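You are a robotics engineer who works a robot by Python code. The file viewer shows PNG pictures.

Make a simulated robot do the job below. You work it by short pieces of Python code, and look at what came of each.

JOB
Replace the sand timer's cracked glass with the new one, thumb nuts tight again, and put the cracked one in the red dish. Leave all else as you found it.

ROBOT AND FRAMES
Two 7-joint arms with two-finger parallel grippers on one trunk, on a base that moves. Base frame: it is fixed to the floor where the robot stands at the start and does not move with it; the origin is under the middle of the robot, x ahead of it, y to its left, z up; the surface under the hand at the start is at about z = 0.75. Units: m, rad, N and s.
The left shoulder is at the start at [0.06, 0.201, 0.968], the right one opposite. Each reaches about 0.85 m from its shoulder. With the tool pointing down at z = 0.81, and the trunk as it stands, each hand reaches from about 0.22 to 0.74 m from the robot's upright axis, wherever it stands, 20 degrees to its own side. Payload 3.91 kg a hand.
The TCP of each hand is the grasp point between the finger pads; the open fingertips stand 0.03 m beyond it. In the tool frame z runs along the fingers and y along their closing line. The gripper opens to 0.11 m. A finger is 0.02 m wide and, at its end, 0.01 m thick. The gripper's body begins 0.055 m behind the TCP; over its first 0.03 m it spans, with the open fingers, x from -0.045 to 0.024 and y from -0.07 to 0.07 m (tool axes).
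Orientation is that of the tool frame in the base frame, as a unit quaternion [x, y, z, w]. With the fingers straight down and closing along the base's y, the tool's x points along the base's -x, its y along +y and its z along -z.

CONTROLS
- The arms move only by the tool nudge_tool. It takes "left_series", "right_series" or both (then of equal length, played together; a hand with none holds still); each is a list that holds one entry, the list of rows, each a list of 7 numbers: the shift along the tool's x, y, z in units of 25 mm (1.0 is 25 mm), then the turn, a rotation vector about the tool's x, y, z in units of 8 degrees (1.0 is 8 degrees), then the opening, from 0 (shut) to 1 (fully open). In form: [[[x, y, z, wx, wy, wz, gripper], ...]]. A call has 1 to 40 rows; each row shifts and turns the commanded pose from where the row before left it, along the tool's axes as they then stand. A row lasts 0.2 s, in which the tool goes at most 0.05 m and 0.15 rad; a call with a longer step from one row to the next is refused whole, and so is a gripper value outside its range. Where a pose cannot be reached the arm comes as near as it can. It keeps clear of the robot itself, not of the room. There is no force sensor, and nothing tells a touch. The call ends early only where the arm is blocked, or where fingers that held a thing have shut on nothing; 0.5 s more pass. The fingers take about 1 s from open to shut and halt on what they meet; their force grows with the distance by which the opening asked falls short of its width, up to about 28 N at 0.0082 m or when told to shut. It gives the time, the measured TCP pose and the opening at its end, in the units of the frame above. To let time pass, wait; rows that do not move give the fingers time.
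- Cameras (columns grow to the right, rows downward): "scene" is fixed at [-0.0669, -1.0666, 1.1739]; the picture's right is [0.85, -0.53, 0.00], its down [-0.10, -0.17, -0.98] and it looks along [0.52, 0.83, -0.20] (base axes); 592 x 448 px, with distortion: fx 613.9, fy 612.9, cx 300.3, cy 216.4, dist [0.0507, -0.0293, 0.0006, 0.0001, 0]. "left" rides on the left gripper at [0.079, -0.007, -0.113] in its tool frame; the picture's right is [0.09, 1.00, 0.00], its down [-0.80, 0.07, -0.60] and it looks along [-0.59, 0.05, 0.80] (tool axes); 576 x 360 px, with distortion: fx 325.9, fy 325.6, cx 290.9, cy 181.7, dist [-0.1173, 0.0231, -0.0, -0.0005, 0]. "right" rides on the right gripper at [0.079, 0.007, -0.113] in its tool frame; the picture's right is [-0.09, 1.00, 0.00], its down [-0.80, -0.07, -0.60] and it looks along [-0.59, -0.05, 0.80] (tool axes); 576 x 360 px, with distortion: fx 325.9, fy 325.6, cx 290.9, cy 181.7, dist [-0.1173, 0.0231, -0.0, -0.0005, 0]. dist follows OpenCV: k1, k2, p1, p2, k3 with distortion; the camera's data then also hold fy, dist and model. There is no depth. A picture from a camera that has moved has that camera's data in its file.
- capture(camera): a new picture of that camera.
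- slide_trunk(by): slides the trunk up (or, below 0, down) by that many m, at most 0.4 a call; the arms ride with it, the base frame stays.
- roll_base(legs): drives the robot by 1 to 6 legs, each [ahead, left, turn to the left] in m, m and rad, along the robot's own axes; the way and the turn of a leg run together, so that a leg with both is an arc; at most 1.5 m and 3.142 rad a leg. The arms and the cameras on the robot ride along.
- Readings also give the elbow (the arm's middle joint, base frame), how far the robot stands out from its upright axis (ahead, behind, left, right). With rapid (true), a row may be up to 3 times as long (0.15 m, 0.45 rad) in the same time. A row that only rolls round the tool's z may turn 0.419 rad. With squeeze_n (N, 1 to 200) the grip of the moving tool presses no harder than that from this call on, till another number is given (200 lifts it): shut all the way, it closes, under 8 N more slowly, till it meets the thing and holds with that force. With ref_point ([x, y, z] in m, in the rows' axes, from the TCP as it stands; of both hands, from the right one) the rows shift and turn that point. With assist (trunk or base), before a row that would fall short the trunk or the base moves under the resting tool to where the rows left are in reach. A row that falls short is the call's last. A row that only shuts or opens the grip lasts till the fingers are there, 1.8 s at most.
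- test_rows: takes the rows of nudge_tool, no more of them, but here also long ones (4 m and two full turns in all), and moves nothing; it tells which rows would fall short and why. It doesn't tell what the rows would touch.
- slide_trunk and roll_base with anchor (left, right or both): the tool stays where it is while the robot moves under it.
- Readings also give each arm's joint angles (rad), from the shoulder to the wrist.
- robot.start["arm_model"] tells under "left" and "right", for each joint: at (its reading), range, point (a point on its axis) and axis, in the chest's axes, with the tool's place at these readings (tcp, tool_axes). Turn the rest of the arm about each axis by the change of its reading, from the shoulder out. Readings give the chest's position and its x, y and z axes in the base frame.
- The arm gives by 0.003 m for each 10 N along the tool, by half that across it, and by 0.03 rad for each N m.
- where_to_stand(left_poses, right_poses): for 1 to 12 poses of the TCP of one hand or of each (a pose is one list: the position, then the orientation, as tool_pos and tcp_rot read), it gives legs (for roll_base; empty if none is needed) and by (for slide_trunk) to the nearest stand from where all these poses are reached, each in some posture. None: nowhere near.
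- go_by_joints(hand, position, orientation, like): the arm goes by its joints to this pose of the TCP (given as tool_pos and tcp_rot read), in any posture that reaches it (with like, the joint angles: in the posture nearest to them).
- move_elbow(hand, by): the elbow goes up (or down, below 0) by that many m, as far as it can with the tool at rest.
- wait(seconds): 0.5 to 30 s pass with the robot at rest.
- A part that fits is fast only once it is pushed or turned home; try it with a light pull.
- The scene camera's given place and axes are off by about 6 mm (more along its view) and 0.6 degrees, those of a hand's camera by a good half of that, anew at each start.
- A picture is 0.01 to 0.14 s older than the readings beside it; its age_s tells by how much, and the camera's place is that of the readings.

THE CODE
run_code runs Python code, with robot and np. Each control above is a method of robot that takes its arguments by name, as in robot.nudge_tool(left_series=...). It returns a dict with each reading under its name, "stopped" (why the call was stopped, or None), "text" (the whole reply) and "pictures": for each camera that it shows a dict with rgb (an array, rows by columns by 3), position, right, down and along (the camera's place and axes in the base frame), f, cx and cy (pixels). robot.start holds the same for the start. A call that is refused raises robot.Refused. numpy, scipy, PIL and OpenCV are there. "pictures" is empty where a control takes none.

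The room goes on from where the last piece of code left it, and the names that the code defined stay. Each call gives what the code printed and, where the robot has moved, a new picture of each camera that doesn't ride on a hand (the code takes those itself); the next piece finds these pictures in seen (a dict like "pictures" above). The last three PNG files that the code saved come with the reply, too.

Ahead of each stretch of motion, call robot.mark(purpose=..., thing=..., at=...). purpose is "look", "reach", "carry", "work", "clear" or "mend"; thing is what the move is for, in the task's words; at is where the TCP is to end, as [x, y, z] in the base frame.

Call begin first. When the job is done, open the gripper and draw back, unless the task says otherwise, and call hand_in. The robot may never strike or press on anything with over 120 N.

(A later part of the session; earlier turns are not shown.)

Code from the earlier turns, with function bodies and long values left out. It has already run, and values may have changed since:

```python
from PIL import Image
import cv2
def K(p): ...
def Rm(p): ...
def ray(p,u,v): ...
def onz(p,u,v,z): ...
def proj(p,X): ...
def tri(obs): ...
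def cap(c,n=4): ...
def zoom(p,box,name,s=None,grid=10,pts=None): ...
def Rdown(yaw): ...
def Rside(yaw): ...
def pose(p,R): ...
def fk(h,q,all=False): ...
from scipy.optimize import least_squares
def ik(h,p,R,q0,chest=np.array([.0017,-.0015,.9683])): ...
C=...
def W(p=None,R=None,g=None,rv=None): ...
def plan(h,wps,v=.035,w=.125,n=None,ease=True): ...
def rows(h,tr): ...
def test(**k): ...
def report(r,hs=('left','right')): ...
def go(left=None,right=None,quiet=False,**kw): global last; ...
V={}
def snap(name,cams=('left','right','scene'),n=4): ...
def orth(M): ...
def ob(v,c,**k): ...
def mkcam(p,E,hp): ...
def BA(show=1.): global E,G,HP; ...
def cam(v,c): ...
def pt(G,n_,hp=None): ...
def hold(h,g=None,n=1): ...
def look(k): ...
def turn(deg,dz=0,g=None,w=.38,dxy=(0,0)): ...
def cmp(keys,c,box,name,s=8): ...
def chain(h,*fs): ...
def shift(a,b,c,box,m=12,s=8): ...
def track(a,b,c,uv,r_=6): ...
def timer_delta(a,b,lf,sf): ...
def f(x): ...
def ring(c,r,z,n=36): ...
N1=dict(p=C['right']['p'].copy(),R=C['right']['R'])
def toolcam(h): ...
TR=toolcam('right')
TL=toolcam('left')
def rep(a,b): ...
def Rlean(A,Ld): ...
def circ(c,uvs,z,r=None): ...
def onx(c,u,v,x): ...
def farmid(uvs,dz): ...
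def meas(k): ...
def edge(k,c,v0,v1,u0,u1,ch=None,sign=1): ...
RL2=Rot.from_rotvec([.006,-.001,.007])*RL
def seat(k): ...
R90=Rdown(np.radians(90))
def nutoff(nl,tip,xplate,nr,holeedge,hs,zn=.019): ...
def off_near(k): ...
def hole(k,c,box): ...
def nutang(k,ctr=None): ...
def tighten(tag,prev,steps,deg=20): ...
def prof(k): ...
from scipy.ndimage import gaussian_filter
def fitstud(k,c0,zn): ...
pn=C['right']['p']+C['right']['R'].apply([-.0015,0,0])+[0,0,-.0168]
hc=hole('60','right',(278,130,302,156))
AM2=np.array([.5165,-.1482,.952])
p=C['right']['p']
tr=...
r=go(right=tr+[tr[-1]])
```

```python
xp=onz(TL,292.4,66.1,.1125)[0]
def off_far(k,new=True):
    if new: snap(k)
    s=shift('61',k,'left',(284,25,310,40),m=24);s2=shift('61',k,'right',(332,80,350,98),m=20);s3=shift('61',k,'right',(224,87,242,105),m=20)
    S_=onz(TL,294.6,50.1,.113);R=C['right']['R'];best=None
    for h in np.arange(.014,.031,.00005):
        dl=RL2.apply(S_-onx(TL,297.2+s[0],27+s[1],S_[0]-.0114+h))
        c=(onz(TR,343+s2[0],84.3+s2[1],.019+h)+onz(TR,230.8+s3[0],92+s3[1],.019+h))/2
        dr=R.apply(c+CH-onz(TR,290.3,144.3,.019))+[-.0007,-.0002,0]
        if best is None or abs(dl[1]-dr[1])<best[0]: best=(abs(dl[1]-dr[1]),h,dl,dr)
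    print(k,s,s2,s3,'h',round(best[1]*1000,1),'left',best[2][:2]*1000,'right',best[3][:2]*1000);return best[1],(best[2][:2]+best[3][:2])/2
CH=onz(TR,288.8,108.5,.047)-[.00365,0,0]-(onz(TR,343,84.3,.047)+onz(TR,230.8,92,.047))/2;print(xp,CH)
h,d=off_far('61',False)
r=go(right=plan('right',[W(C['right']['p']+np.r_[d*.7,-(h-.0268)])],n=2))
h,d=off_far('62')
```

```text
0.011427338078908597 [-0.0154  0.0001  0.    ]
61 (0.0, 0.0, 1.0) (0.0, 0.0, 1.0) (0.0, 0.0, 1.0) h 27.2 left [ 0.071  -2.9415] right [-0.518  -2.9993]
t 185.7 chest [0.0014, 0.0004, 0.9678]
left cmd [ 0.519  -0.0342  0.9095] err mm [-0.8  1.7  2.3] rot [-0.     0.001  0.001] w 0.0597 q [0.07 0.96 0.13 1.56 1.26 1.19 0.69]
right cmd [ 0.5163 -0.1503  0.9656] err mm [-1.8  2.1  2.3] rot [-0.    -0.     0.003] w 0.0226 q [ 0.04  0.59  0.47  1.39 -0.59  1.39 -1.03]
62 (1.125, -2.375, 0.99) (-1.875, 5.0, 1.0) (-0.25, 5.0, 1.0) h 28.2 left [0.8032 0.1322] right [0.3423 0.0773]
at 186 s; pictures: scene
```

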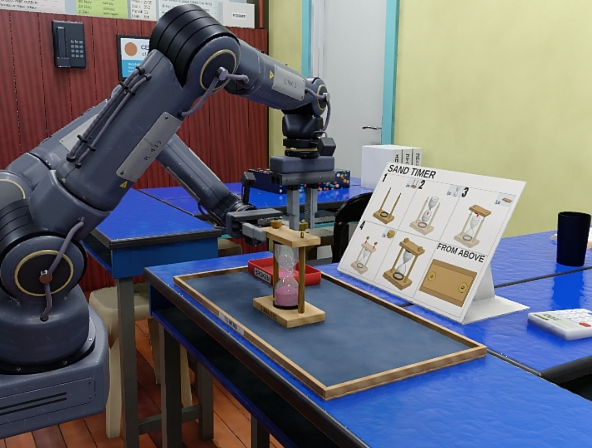

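```python
r=go(right=plan('right',[W(C['right']['p']+[.0004,0,-.0016])],n=2),quiet=True)
h,d=off_far('63')
if np.linalg.norm(d)<.0008:
    p=C['right']['p']+np.r_[d*.6,0]
    r=go(right=[(p+[0,0,-.0005],R90,0),(p+[0,0,-.002],R90,0),(p+[0,0,-(h-.0227)],R90,0)])
    h,d=off_far('64')
    if h<.0242:
        r=go(right=plan('right',[W(C['right']['p']+[0,0,-(h-.0171)-.0008])],n=3))
        h,d=off_far('65');cmp(['64','65'],'left',(260,15,335,80),'a.png',10)
```

```text
63 (0.5, 0.0, 1.0) (-0.625, 6.75, 1.0) (0.375, 6.875, 1.0) h 26.6 left [0.5659 0.4495] right [-0.1258  0.4983]
t 187.5 chest [0.0016, 0.0004, 0.9678]
left cmd [ 0.519  -0.0342  0.9095] err mm [-0.8  1.7  2.3] rot [-0.    -0.001  0.003] w 0.0597 q [0.07 0.96 0.13 1.56 1.26 1.19 0.69]
right cmd [ 0.5169 -0.15    0.96  ] err mm [-1.6  1.6  2.1] rot [-0.001 -0.001  0.003] w 0.0226 q [ 0.04  0.59  0.46  1.4  -0.6   1.37 -1.03]
64 (0.0, 6.25, 0.99) (0.0, 8.75, 1.0) (-1.125, 9.125, 1.0) h 22.7 left [0.6255 0.0174] right [0.0429 0.0701]
t 188.4 chest [0.0014, 0.0004, 0.9679]
left cmd [ 0.519  -0.0342  0.9095] err mm [-0.8  1.6  2.3] rot [-0.    -0.001  0.003] w 0.0597 q [0.07 0.96 0.13 1.56 1.26 1.19 0.69]
right cmd [ 0.5169 -0.15    0.9536] err mm [-1.   2.8  3. ] rot [-0.001  0.001  0.003] w 0.0226 q [ 0.04  0.6   0.46  1.4  -0.6   1.36 -1.03]
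65 (-1.75, 14.75, 0.99) (2.625, 12.875, 1.0) (-1.75, 13.625, 1.0) h 17.0 left [0.0292 0.1855] right [-0.4915  0.0988]
at 188 s; pictures: scene, a.png
```

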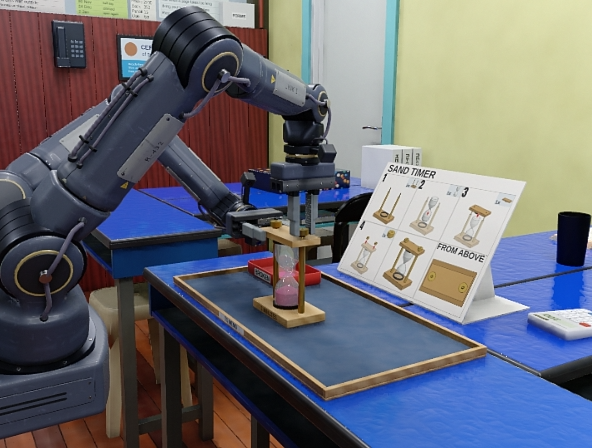

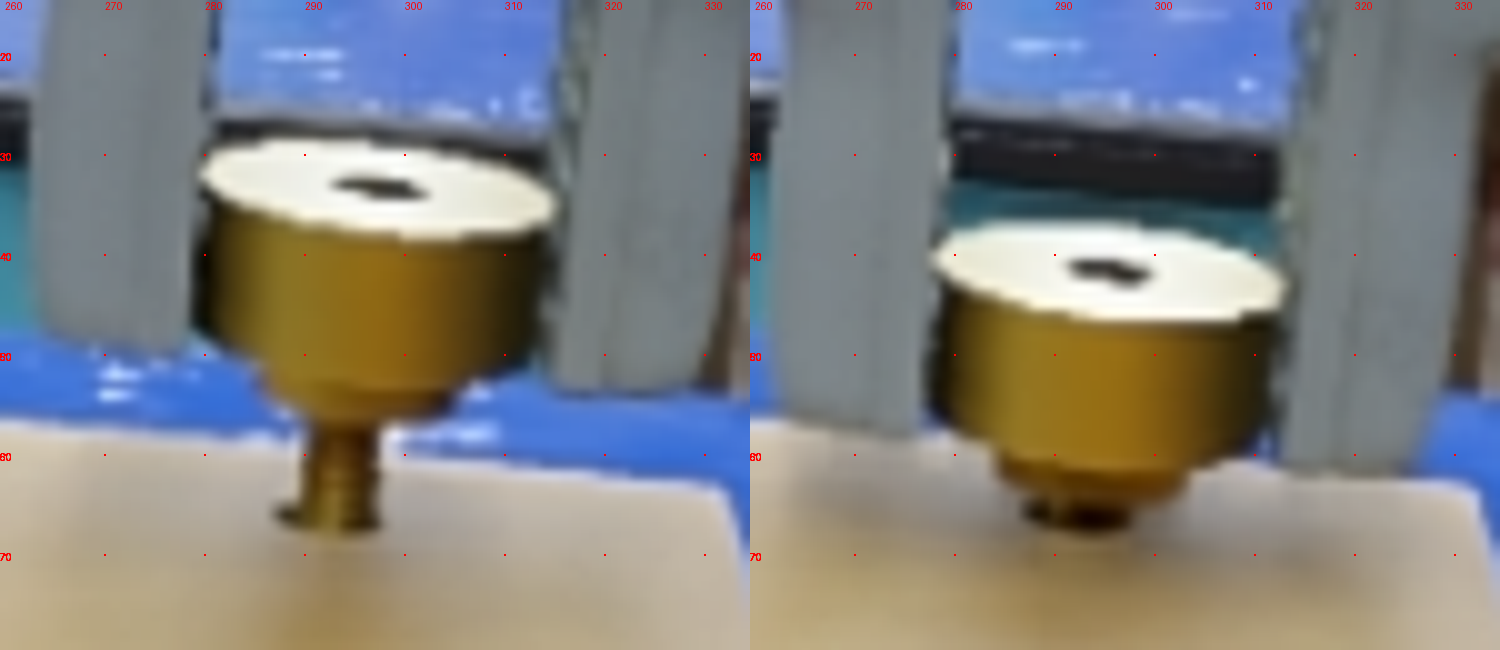

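```python
robot.mark(purpose='work',thing='right thumb nut',at=list(map(float,C['right']['p']-[0,0,.003])))
GO=.032
def farh(k): print(k,hole(k,'left',(288,38,298,50)),shift('65',k,'left',(279,36,294,62),m=8),'plate',shift('59',k,'left',(246,50,259,63),m=4),'base',shift('59',k,'left',(308,196,325,218),m=4),'bg',shift('65',k,'left',(20,20,100,120),m=6))
farh('65')
r=go(right=turn(-226,-.0014,w=.33,dxy=(0,.0012)))
snap('66');farh('66')
s=shift('65','66','left',(279,36,294,62),m=8)
for i in range(2):
    r=go(right=chain('right',lambda:hold('right',GO),lambda:turn(330,[.0012,0][i],w=.4),lambda:hold('right',0,2)),quiet=True)
    snap(f'67{i}a',n=2)
    r=go(right=turn(-330,-.001,w=.4))
    snap(f'67{i}b',n=2);farh(f'67{i}b')
cmp(['65','66','670b','671b'],'left',(260,25,330,80),'a.png',6)
cmp(['66','670a','670b','671a','671b'],'right',(255,100,325,175),'b.png',5)
```

```text
65 (np.float64(295.0), np.float64(41.54), 566) (0.0, 0.0, 1.0) plate (0.0, 0.0, 0.99) base (0.0, 0.0, 1.0) bg (0.0, 0.0, 1.0)
t 191.6 chest [0.0014, 0.0007, 0.9677]
left cmd [ 0.519  -0.0342  0.9095] err mm [-0.9  1.7  2.3] rot [ 0.001 -0.     0.002] w 0.0597 q [0.07 0.96 0.13 1.56 1.26 1.19 0.69]
right cmd [ 0.5169 -0.1488  0.9522] err mm [-0.6  2.6  3.3] rot [ 0.009 -0.005 -0.008] w 0.0224 q [-0.48  0.58 -0.35  1.41 -0.16  1.23  2.62]
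66 (np.float64(294.57), np.float64(42.45), 502) (4.75, 1.25, 0.49) plate (0.0, 0.0, 0.99) base (0.0, 0.0, 1.0) bg (0.0, 0.125, 1.0)
t 200.2 chest [0.0012, -0.0002, 0.9678]
left cmd [ 0.519  -0.0342  0.9095] err mm [-0.9  1.7  2.3] rot [-0.    -0.001  0.003] w 0.0597 q [0.07 0.96 0.13 1.56 1.26 1.19 0.69]
right cmd [ 0.5169 -0.1488  0.9524] err mm [-0.7  3.1  1.7] rot [ 0.003 -0.003 -0.008] w 0.0214 q [-0.47  0.59 -0.34  1.41 -0.17  1.23  2.62]
670b (np.float64(294.23), np.float64(43.83), 509) (4.5, 2.75, 0.45) plate (0.0, 0.125, 0.99) base (0.0, 0.125, 1.0) bg (-0.125, 0.375, 1.0)
t 208.7 chest [0.001, -0.0005, 0.9676]
left cmd [ 0.519  -0.0342  0.9095] err mm [-0.8  1.6  2.2] rot [ 0.001 -0.     0.002] w 0.0597 q [0.07 0.96 0.13 1.56 1.26 1.19 0.69]
right cmd [ 0.5169 -0.1488  0.9514] err mm [-1.6  1.8  0.6] rot [ 0.002  0.001 -0.005] w 0.0228 q [-0.47  0.59 -0.34  1.41 -0.17  1.23  2.62]
671b (np.float64(294.47), np.float64(45.27), 532) (5.5, 4.125, 0.51) plate (0.0, 0.125, 0.99) base (0.0, 0.125, 1.0) bg (-0.125, 0.375, 1.0)
at 209 s; pictures: scene, a.png, b.png
```

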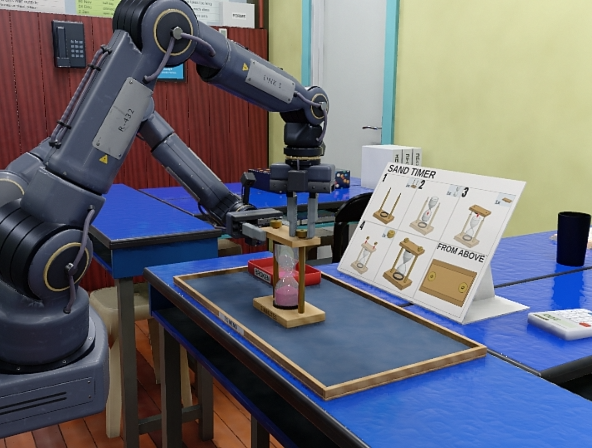

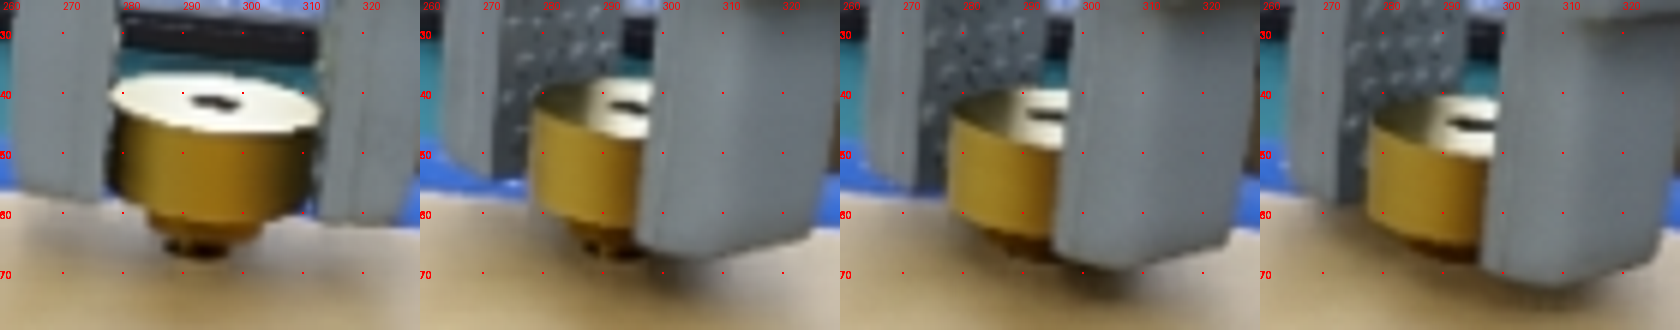

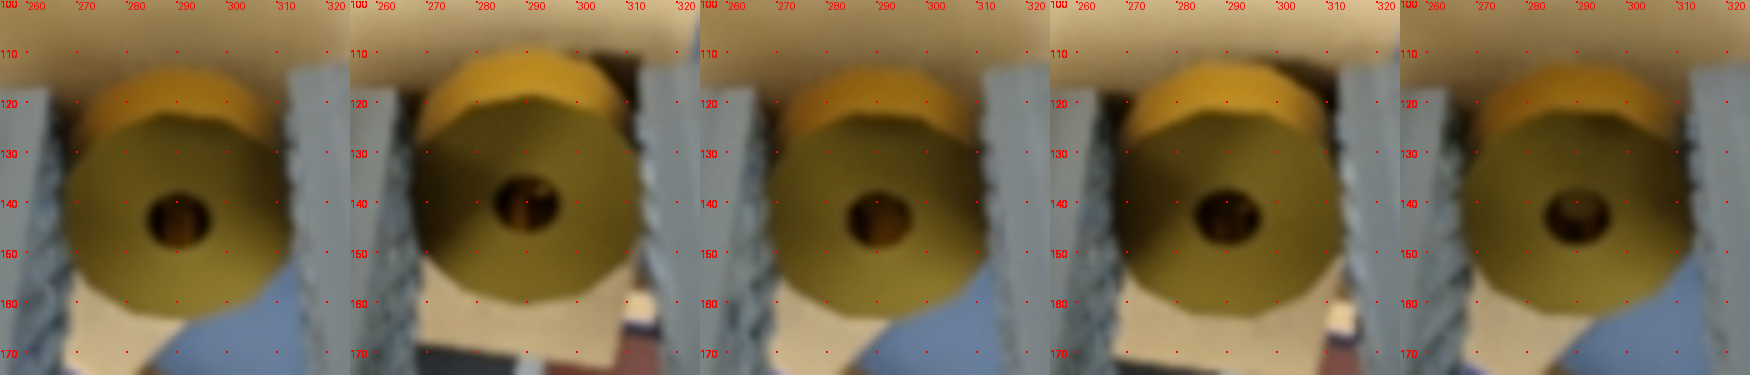

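```python
r=go(right=chain('right',lambda:hold('right',GO),lambda:turn(330,0,w=.4),lambda:hold('right',0,2)),quiet=True)
snap('68a',n=2)
r=go(right=chain('right',lambda:plan('right',[W(C['right']['p']+[0,0,-.0006],rv=[0,0,np.radians(-184)])],w=.33,ease=False),lambda:turn(-100,-.0002,w=.24)))
snap('68b');farh('68b')
hc=hole('68b','right',(278,130,302,156));print(hc,fitstud('68b',(290,143),.018))
cmp(['2','671b','68b'],'left',(260,25,330,80),'a.png',8)
cmp(['68a','68b'],'right',(255,100,325,175),'b.png',8)
```

```text
t 218.8 chest [0.0022, 0.0001, 0.9684]
left cmd [ 0.519  -0.0342  0.9095] err mm [-0.8  1.6  2.3] rot [ 0.004 -0.001 -0.005] w 0.0597 q [0.07 0.96 0.13 1.55 1.26 1.2  0.69]
right cmd [ 0.5169 -0.1488  0.9506] err mm [-1.9  1.4  2. ] rot [-0.003  0.     0.   ] w 0.0227 q [-0.36  0.57 -0.16  1.42 -0.27  1.24  1.89]
68b (np.float64(294.74), np.float64(46.31), 579) (-0.5, 4.625, 0.96) plate (0.0, 0.125, 0.99) base (0.125, 0.0, 1.0) bg (-2.625, 1.0, 1.0)
(np.float64(289.41), np.float64(143.29), 3640) (array([  1.62,   3.09,   2.06, 217.53, 157.11,   7.87,   1.17,   0.2 ]), 21.3)
at 219 s; pictures: scene, a.png, b.png
```

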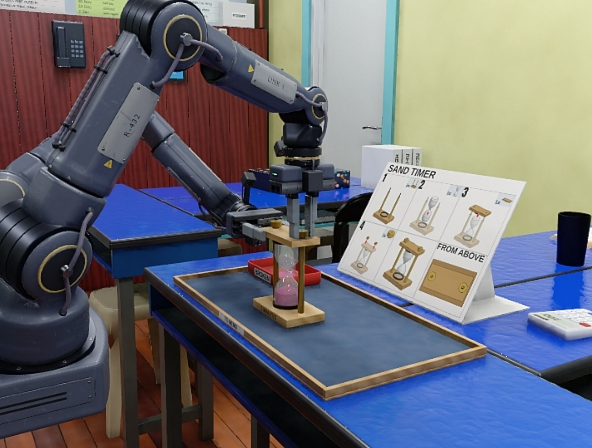

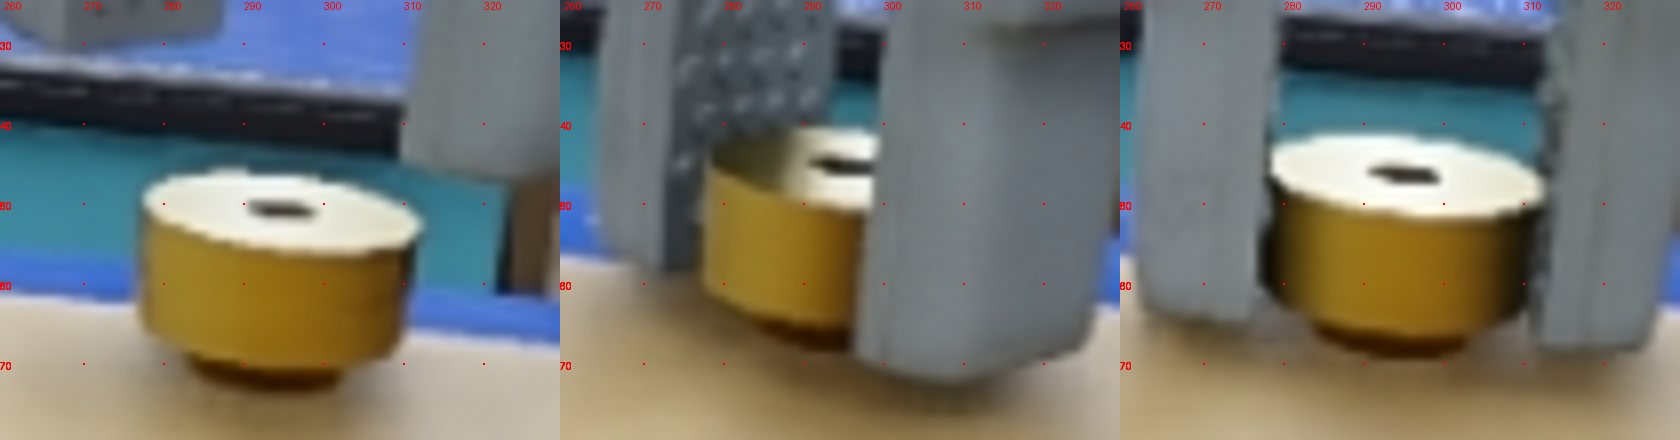

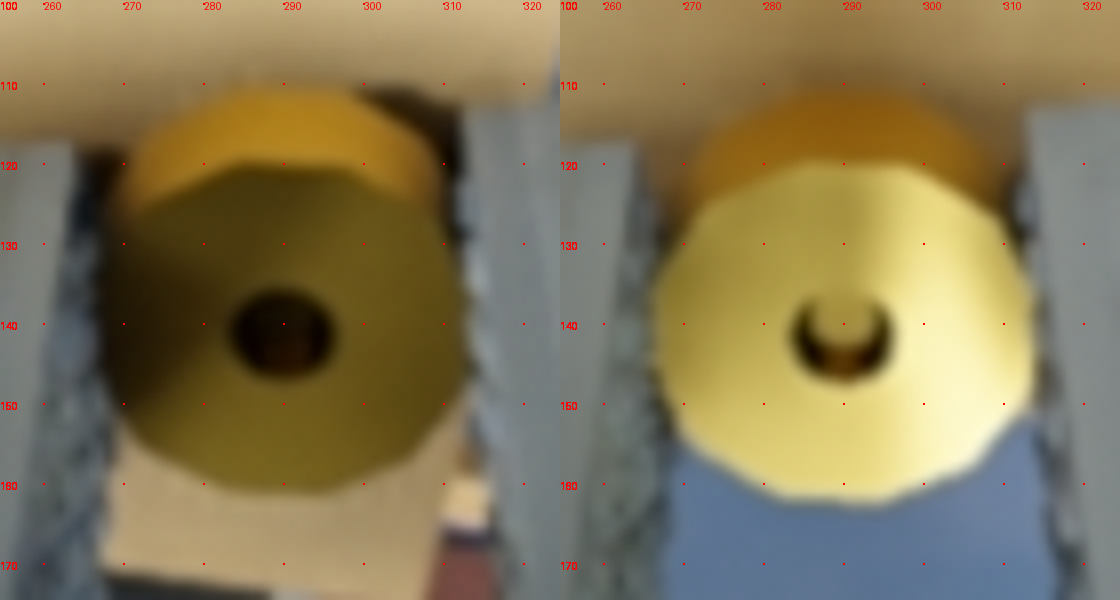

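```python
r=go(right=plan('right',[W(rv=[0,0,-np.radians(20)])],n=2))
snap('69');farh('69')
r=go(right=plan('right',[W(C['right']['p']+[0,0,.003])],n=2))
snap('70');farh('70')
print(shift('69','70','left',(284,42,306,68)),shift('69','70','left',(246,50,259,63)))
cmp(['68b','69','70'],'left',(260,25,330,80),'a.png',8)
cmp(['68b','69','70'],'right',(255,100,325,175),'b.png',8)
zoom(V['70','scene'],(225,170,375,335),'c.png',s=6)
```

```text
t 219.5 chest [0.0021, 0.0003, 0.9685]
left cmd [ 0.519  -0.0342  0.9095] err mm [-0.8  1.5  2.3] rot [-0.    -0.001 -0.005] w 0.0597 q [0.07 0.96 0.13 1.55 1.26 1.2  0.69]
right cmd [ 0.5169 -0.1488  0.9506] err mm [-2.   1.7  1.9] rot [-0.    -0.003  0.004] w 0.0226 q [-0.41  0.57 -0.24  1.42 -0.23  1.23  2.2 ]
69 (np.float64(294.62), np.float64(46.33), 586) (-0.125, 4.75, 0.88) plate (0.0, 0.25, 0.98) base (0.125, -0.125, 1.0) bg (-2.5, 0.75, 1.0)
t 220.2 chest [0.0023, 0.0004, 0.9684]
left cmd [ 0.519  -0.0342  0.9095] err mm [-0.8  1.9  2.3] rot [-0.002 -0.001  0.001] w 0.0597 q [0.07 0.96 0.13 1.56 1.26 1.19 0.69]
right cmd [ 0.5169 -0.1488  0.9536] err mm [-1.6  1.4 -0.7] rot [-0.002 -0.001  0.004] w 0.0226 q [-0.41  0.58 -0.24  1.42 -0.23  1.24  2.2 ]
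70 (np.float64(294.61), np.float64(46.34), 581) (-0.125, 4.75, 0.88) plate (0.0, 0.25, 0.97) base (0.0, -0.125, 1.0) bg (0.0, 1.0, 1.0)
(0.0, 0.0, 1.0) (0.0, 0.0, 1.0)
c.png scale 6 box (225, 170, 375, 335)
at 220 s; pictures: scene, a.png, b.png, c.png
```

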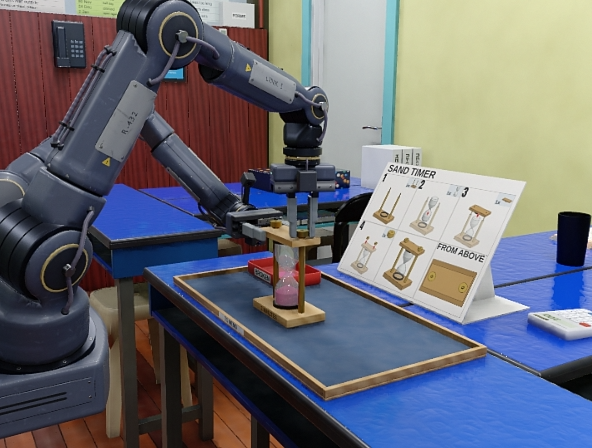

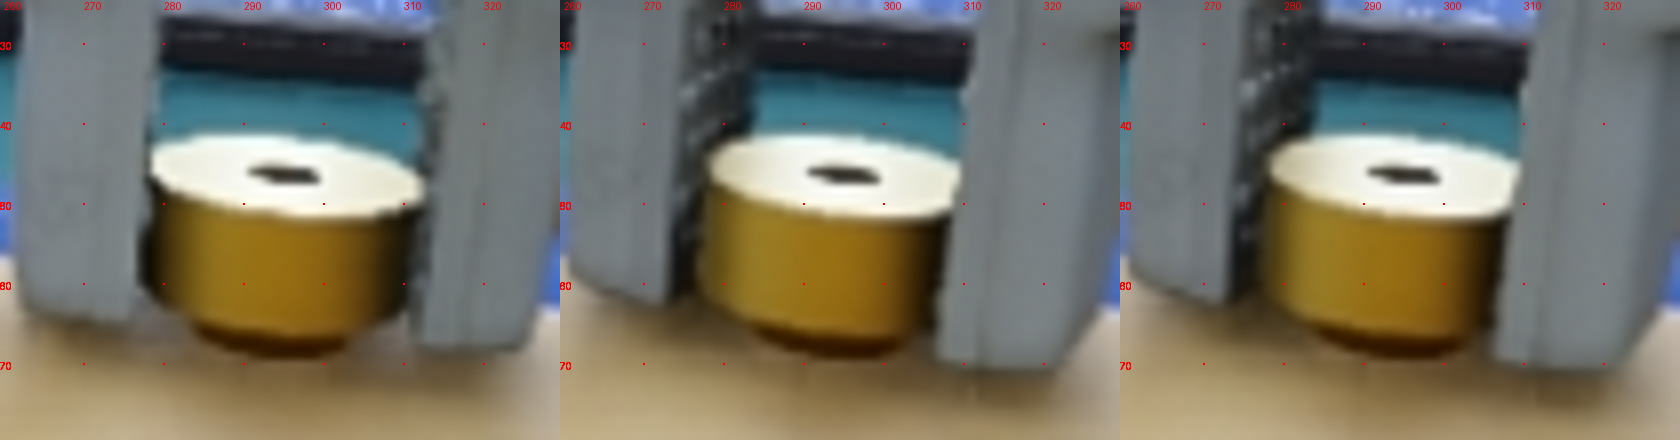

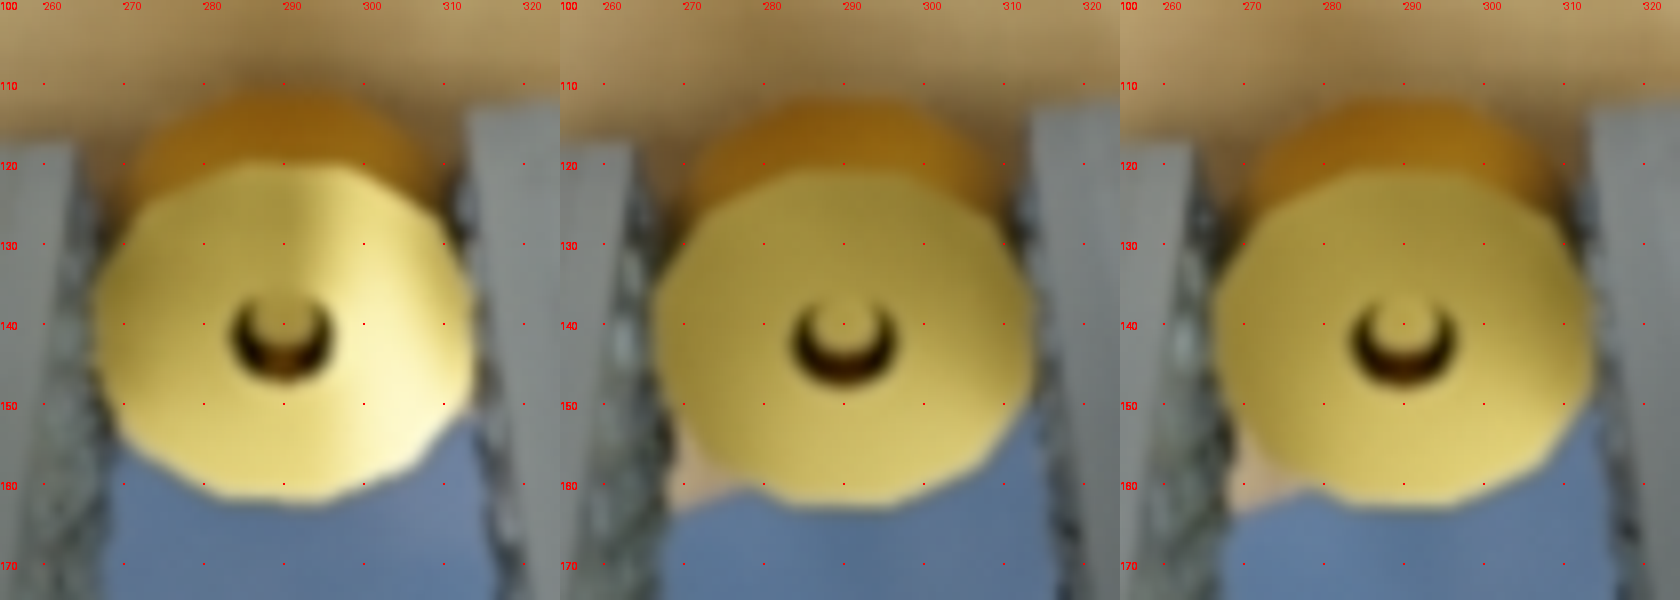

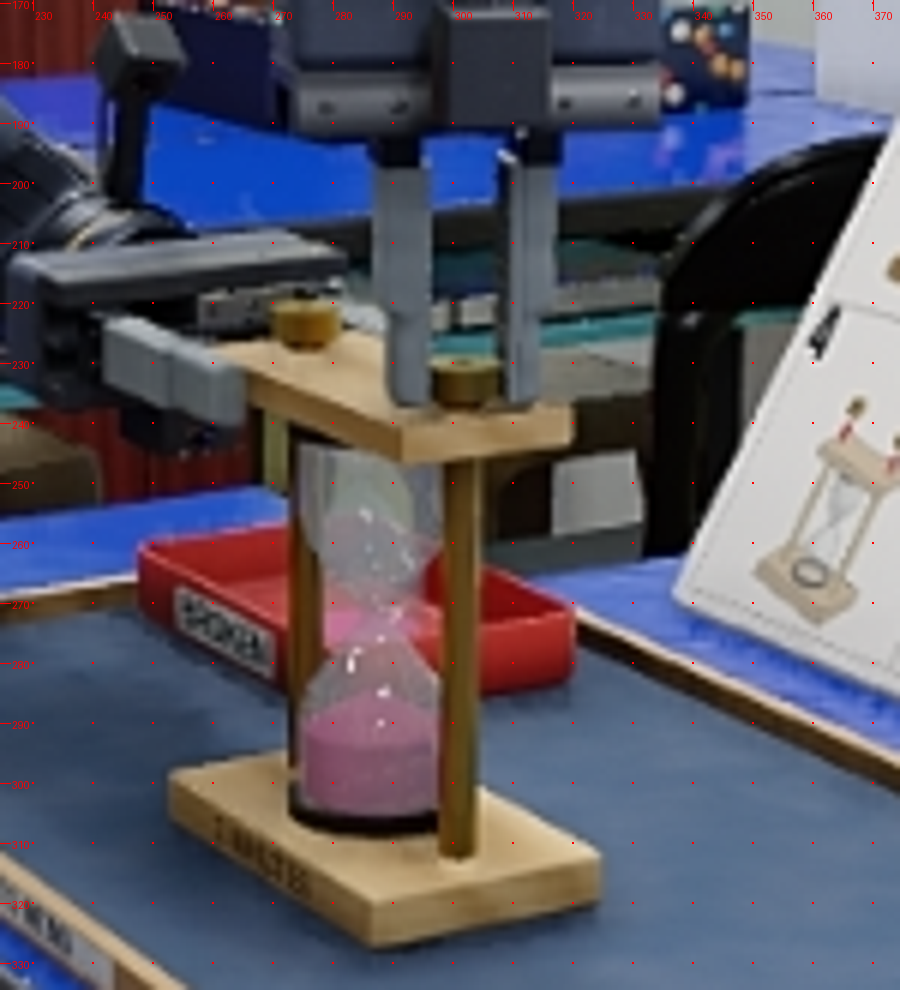

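```python
print(fitstud('70',(290,142),.019))
robot.mark(purpose='clear',thing='sand timer',at=[.46,-.24,1.04])
pr=C['right']['p']+[0,0,-.0015];pl=C['left']['p']+[0,0,.0015];Rr_=C['right']['R'];Rl_=C['left']['R']
r=go(left=[(pl,Rl_,0),(pl,Rl_,.082),(pl,Rl_,.082)],right=[(pr,Rr_,0),(pr,Rr_,.045),(pr,Rr_,.045)])
assert r['left_grip_width']>.07 and r['right_grip_width']>.035
tl=plan('left',[W(pl+[0,.045,.012],g=.09),W([.47,.08,.97],g=.11)],n=8)
tr=plan('right',[W(pr+[0,0,.04],g=.07),W([.46,-.24,1.04],g=.11)],n=8)
r=go(left=tl,right=tr)
snap('71')
cmp(['0','71'],'scene',(235,205,345,335),'a.png',8)
zoom(V['71','left'],(0,0,576,360),'b.png',grid=0)
Image.fromarray(np.hstack([V['0','scene']['rgb'],V['71','scene']['rgb']])).resize((1776,672)).save('c.png')
```

```text
(array([  1.96,   3.1 ,   2.12, 171.65, 171.69,  30.73,   0.76,   0.1 ]), 13.2)
t 221.3 chest [0.0022, 0.0003, 0.9684]
left cmd [ 0.519  -0.0342  0.911 ] err mm [-0.9  1.8 -2.7] rot [-0.004  0.001  0.001] w 0.0819 q [0.07 0.97 0.13 1.56 1.26 1.19 0.68]
right cmd [ 0.5169 -0.1488  0.9521] err mm [-2.4  0.5  0.9] rot [-0.002 -0.001  0.004] w 0.0446 q [-0.41  0.57 -0.24  1.42 -0.23  1.24  2.2 ]
t 223.4 chest [0.0018, 0.0004, 0.9684]
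left cmd [0.47 0.08 0.97] err mm [-1.5  1.8 -0.9] rot [0.004 0.003 0.007] w 0.1074 q [0.24 0.66 0.07 1.74 1.14 1.39 0.75]
right cmd [ 0.46 -0.24  1.04] err mm [-2.1  2.7  1.1] rot [ 0.004 -0.002 -0.004] w 0.1096 q [-0.38  0.29 -0.29  1.46 -0.27  1.44  2.06]
b.png scale 2 box (0, 0, 576, 360)
at 223 s; pictures: scene, a.png, b.png, c.png
```

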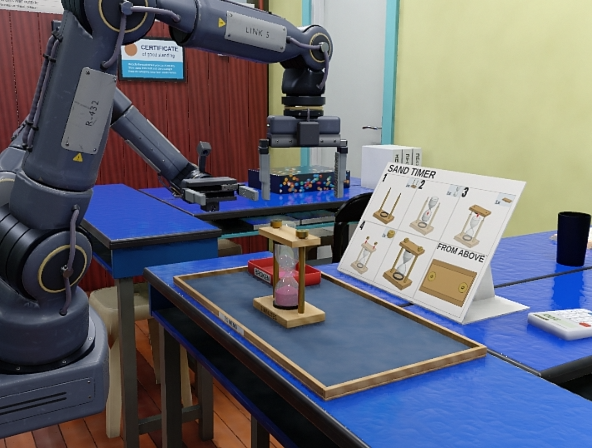

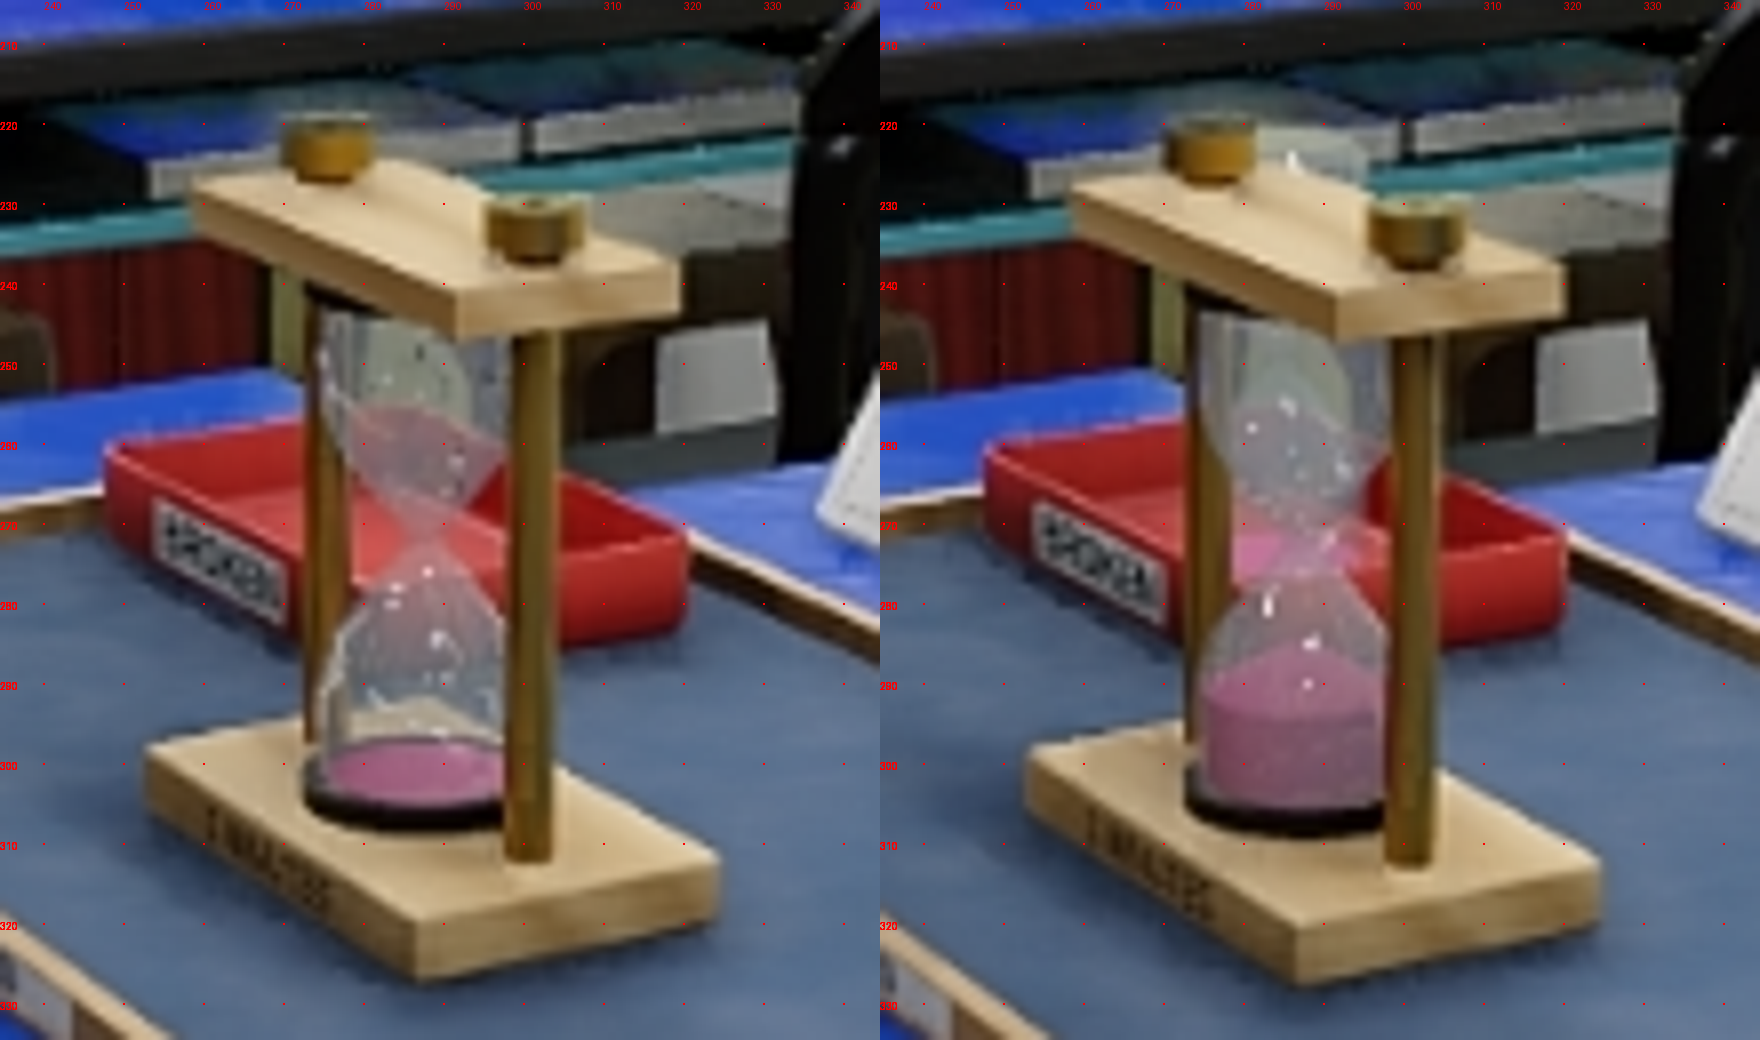

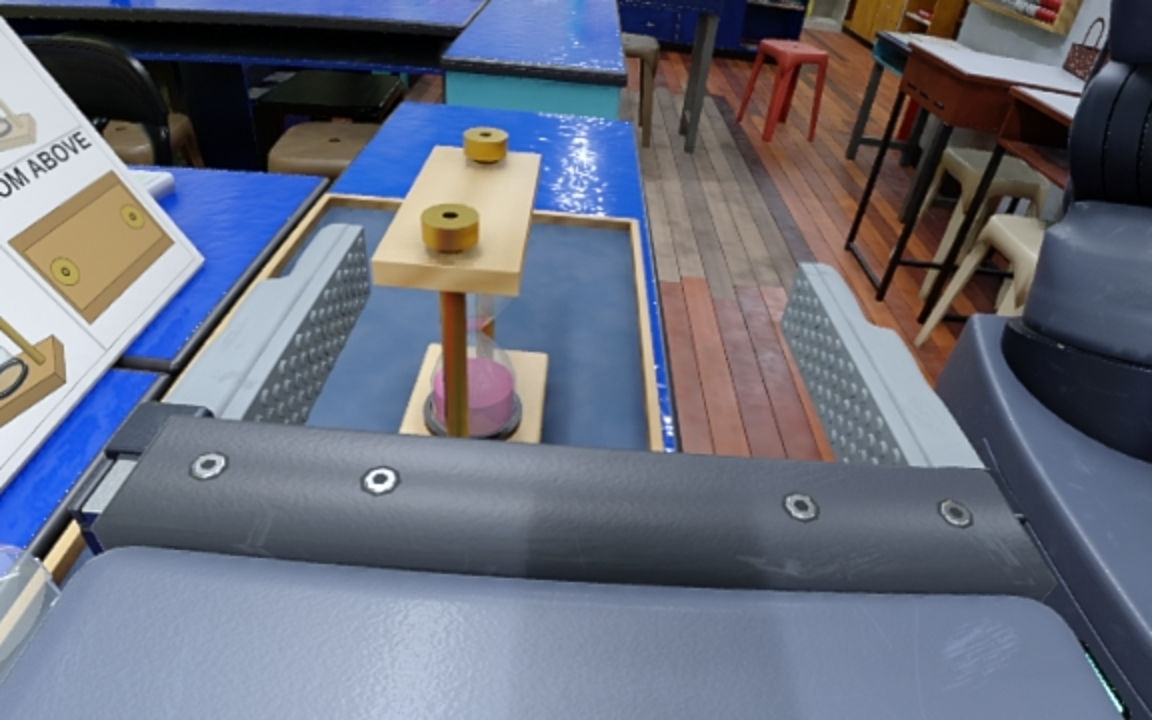

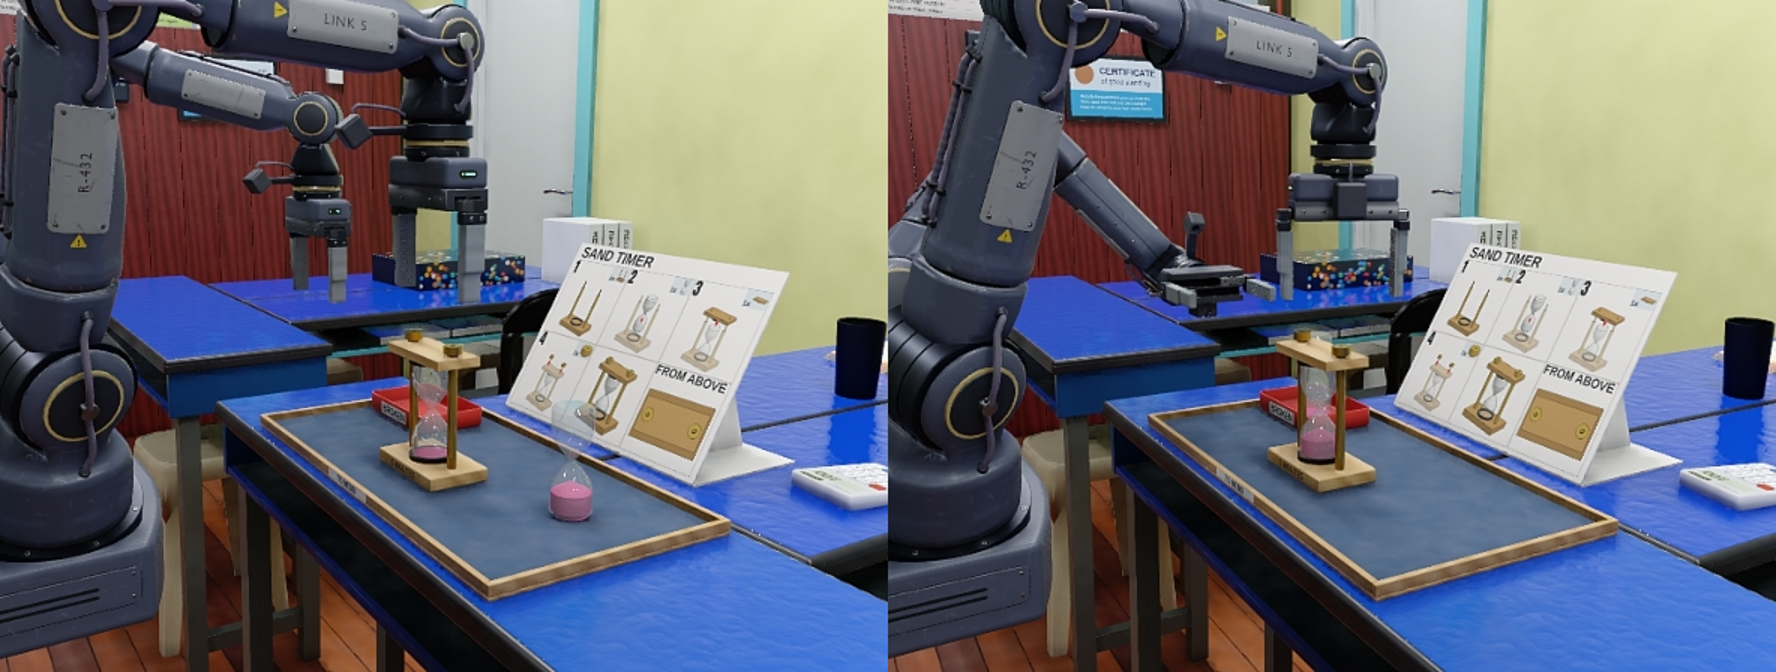

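Request:
hand_in()

```text
Handed in.
```

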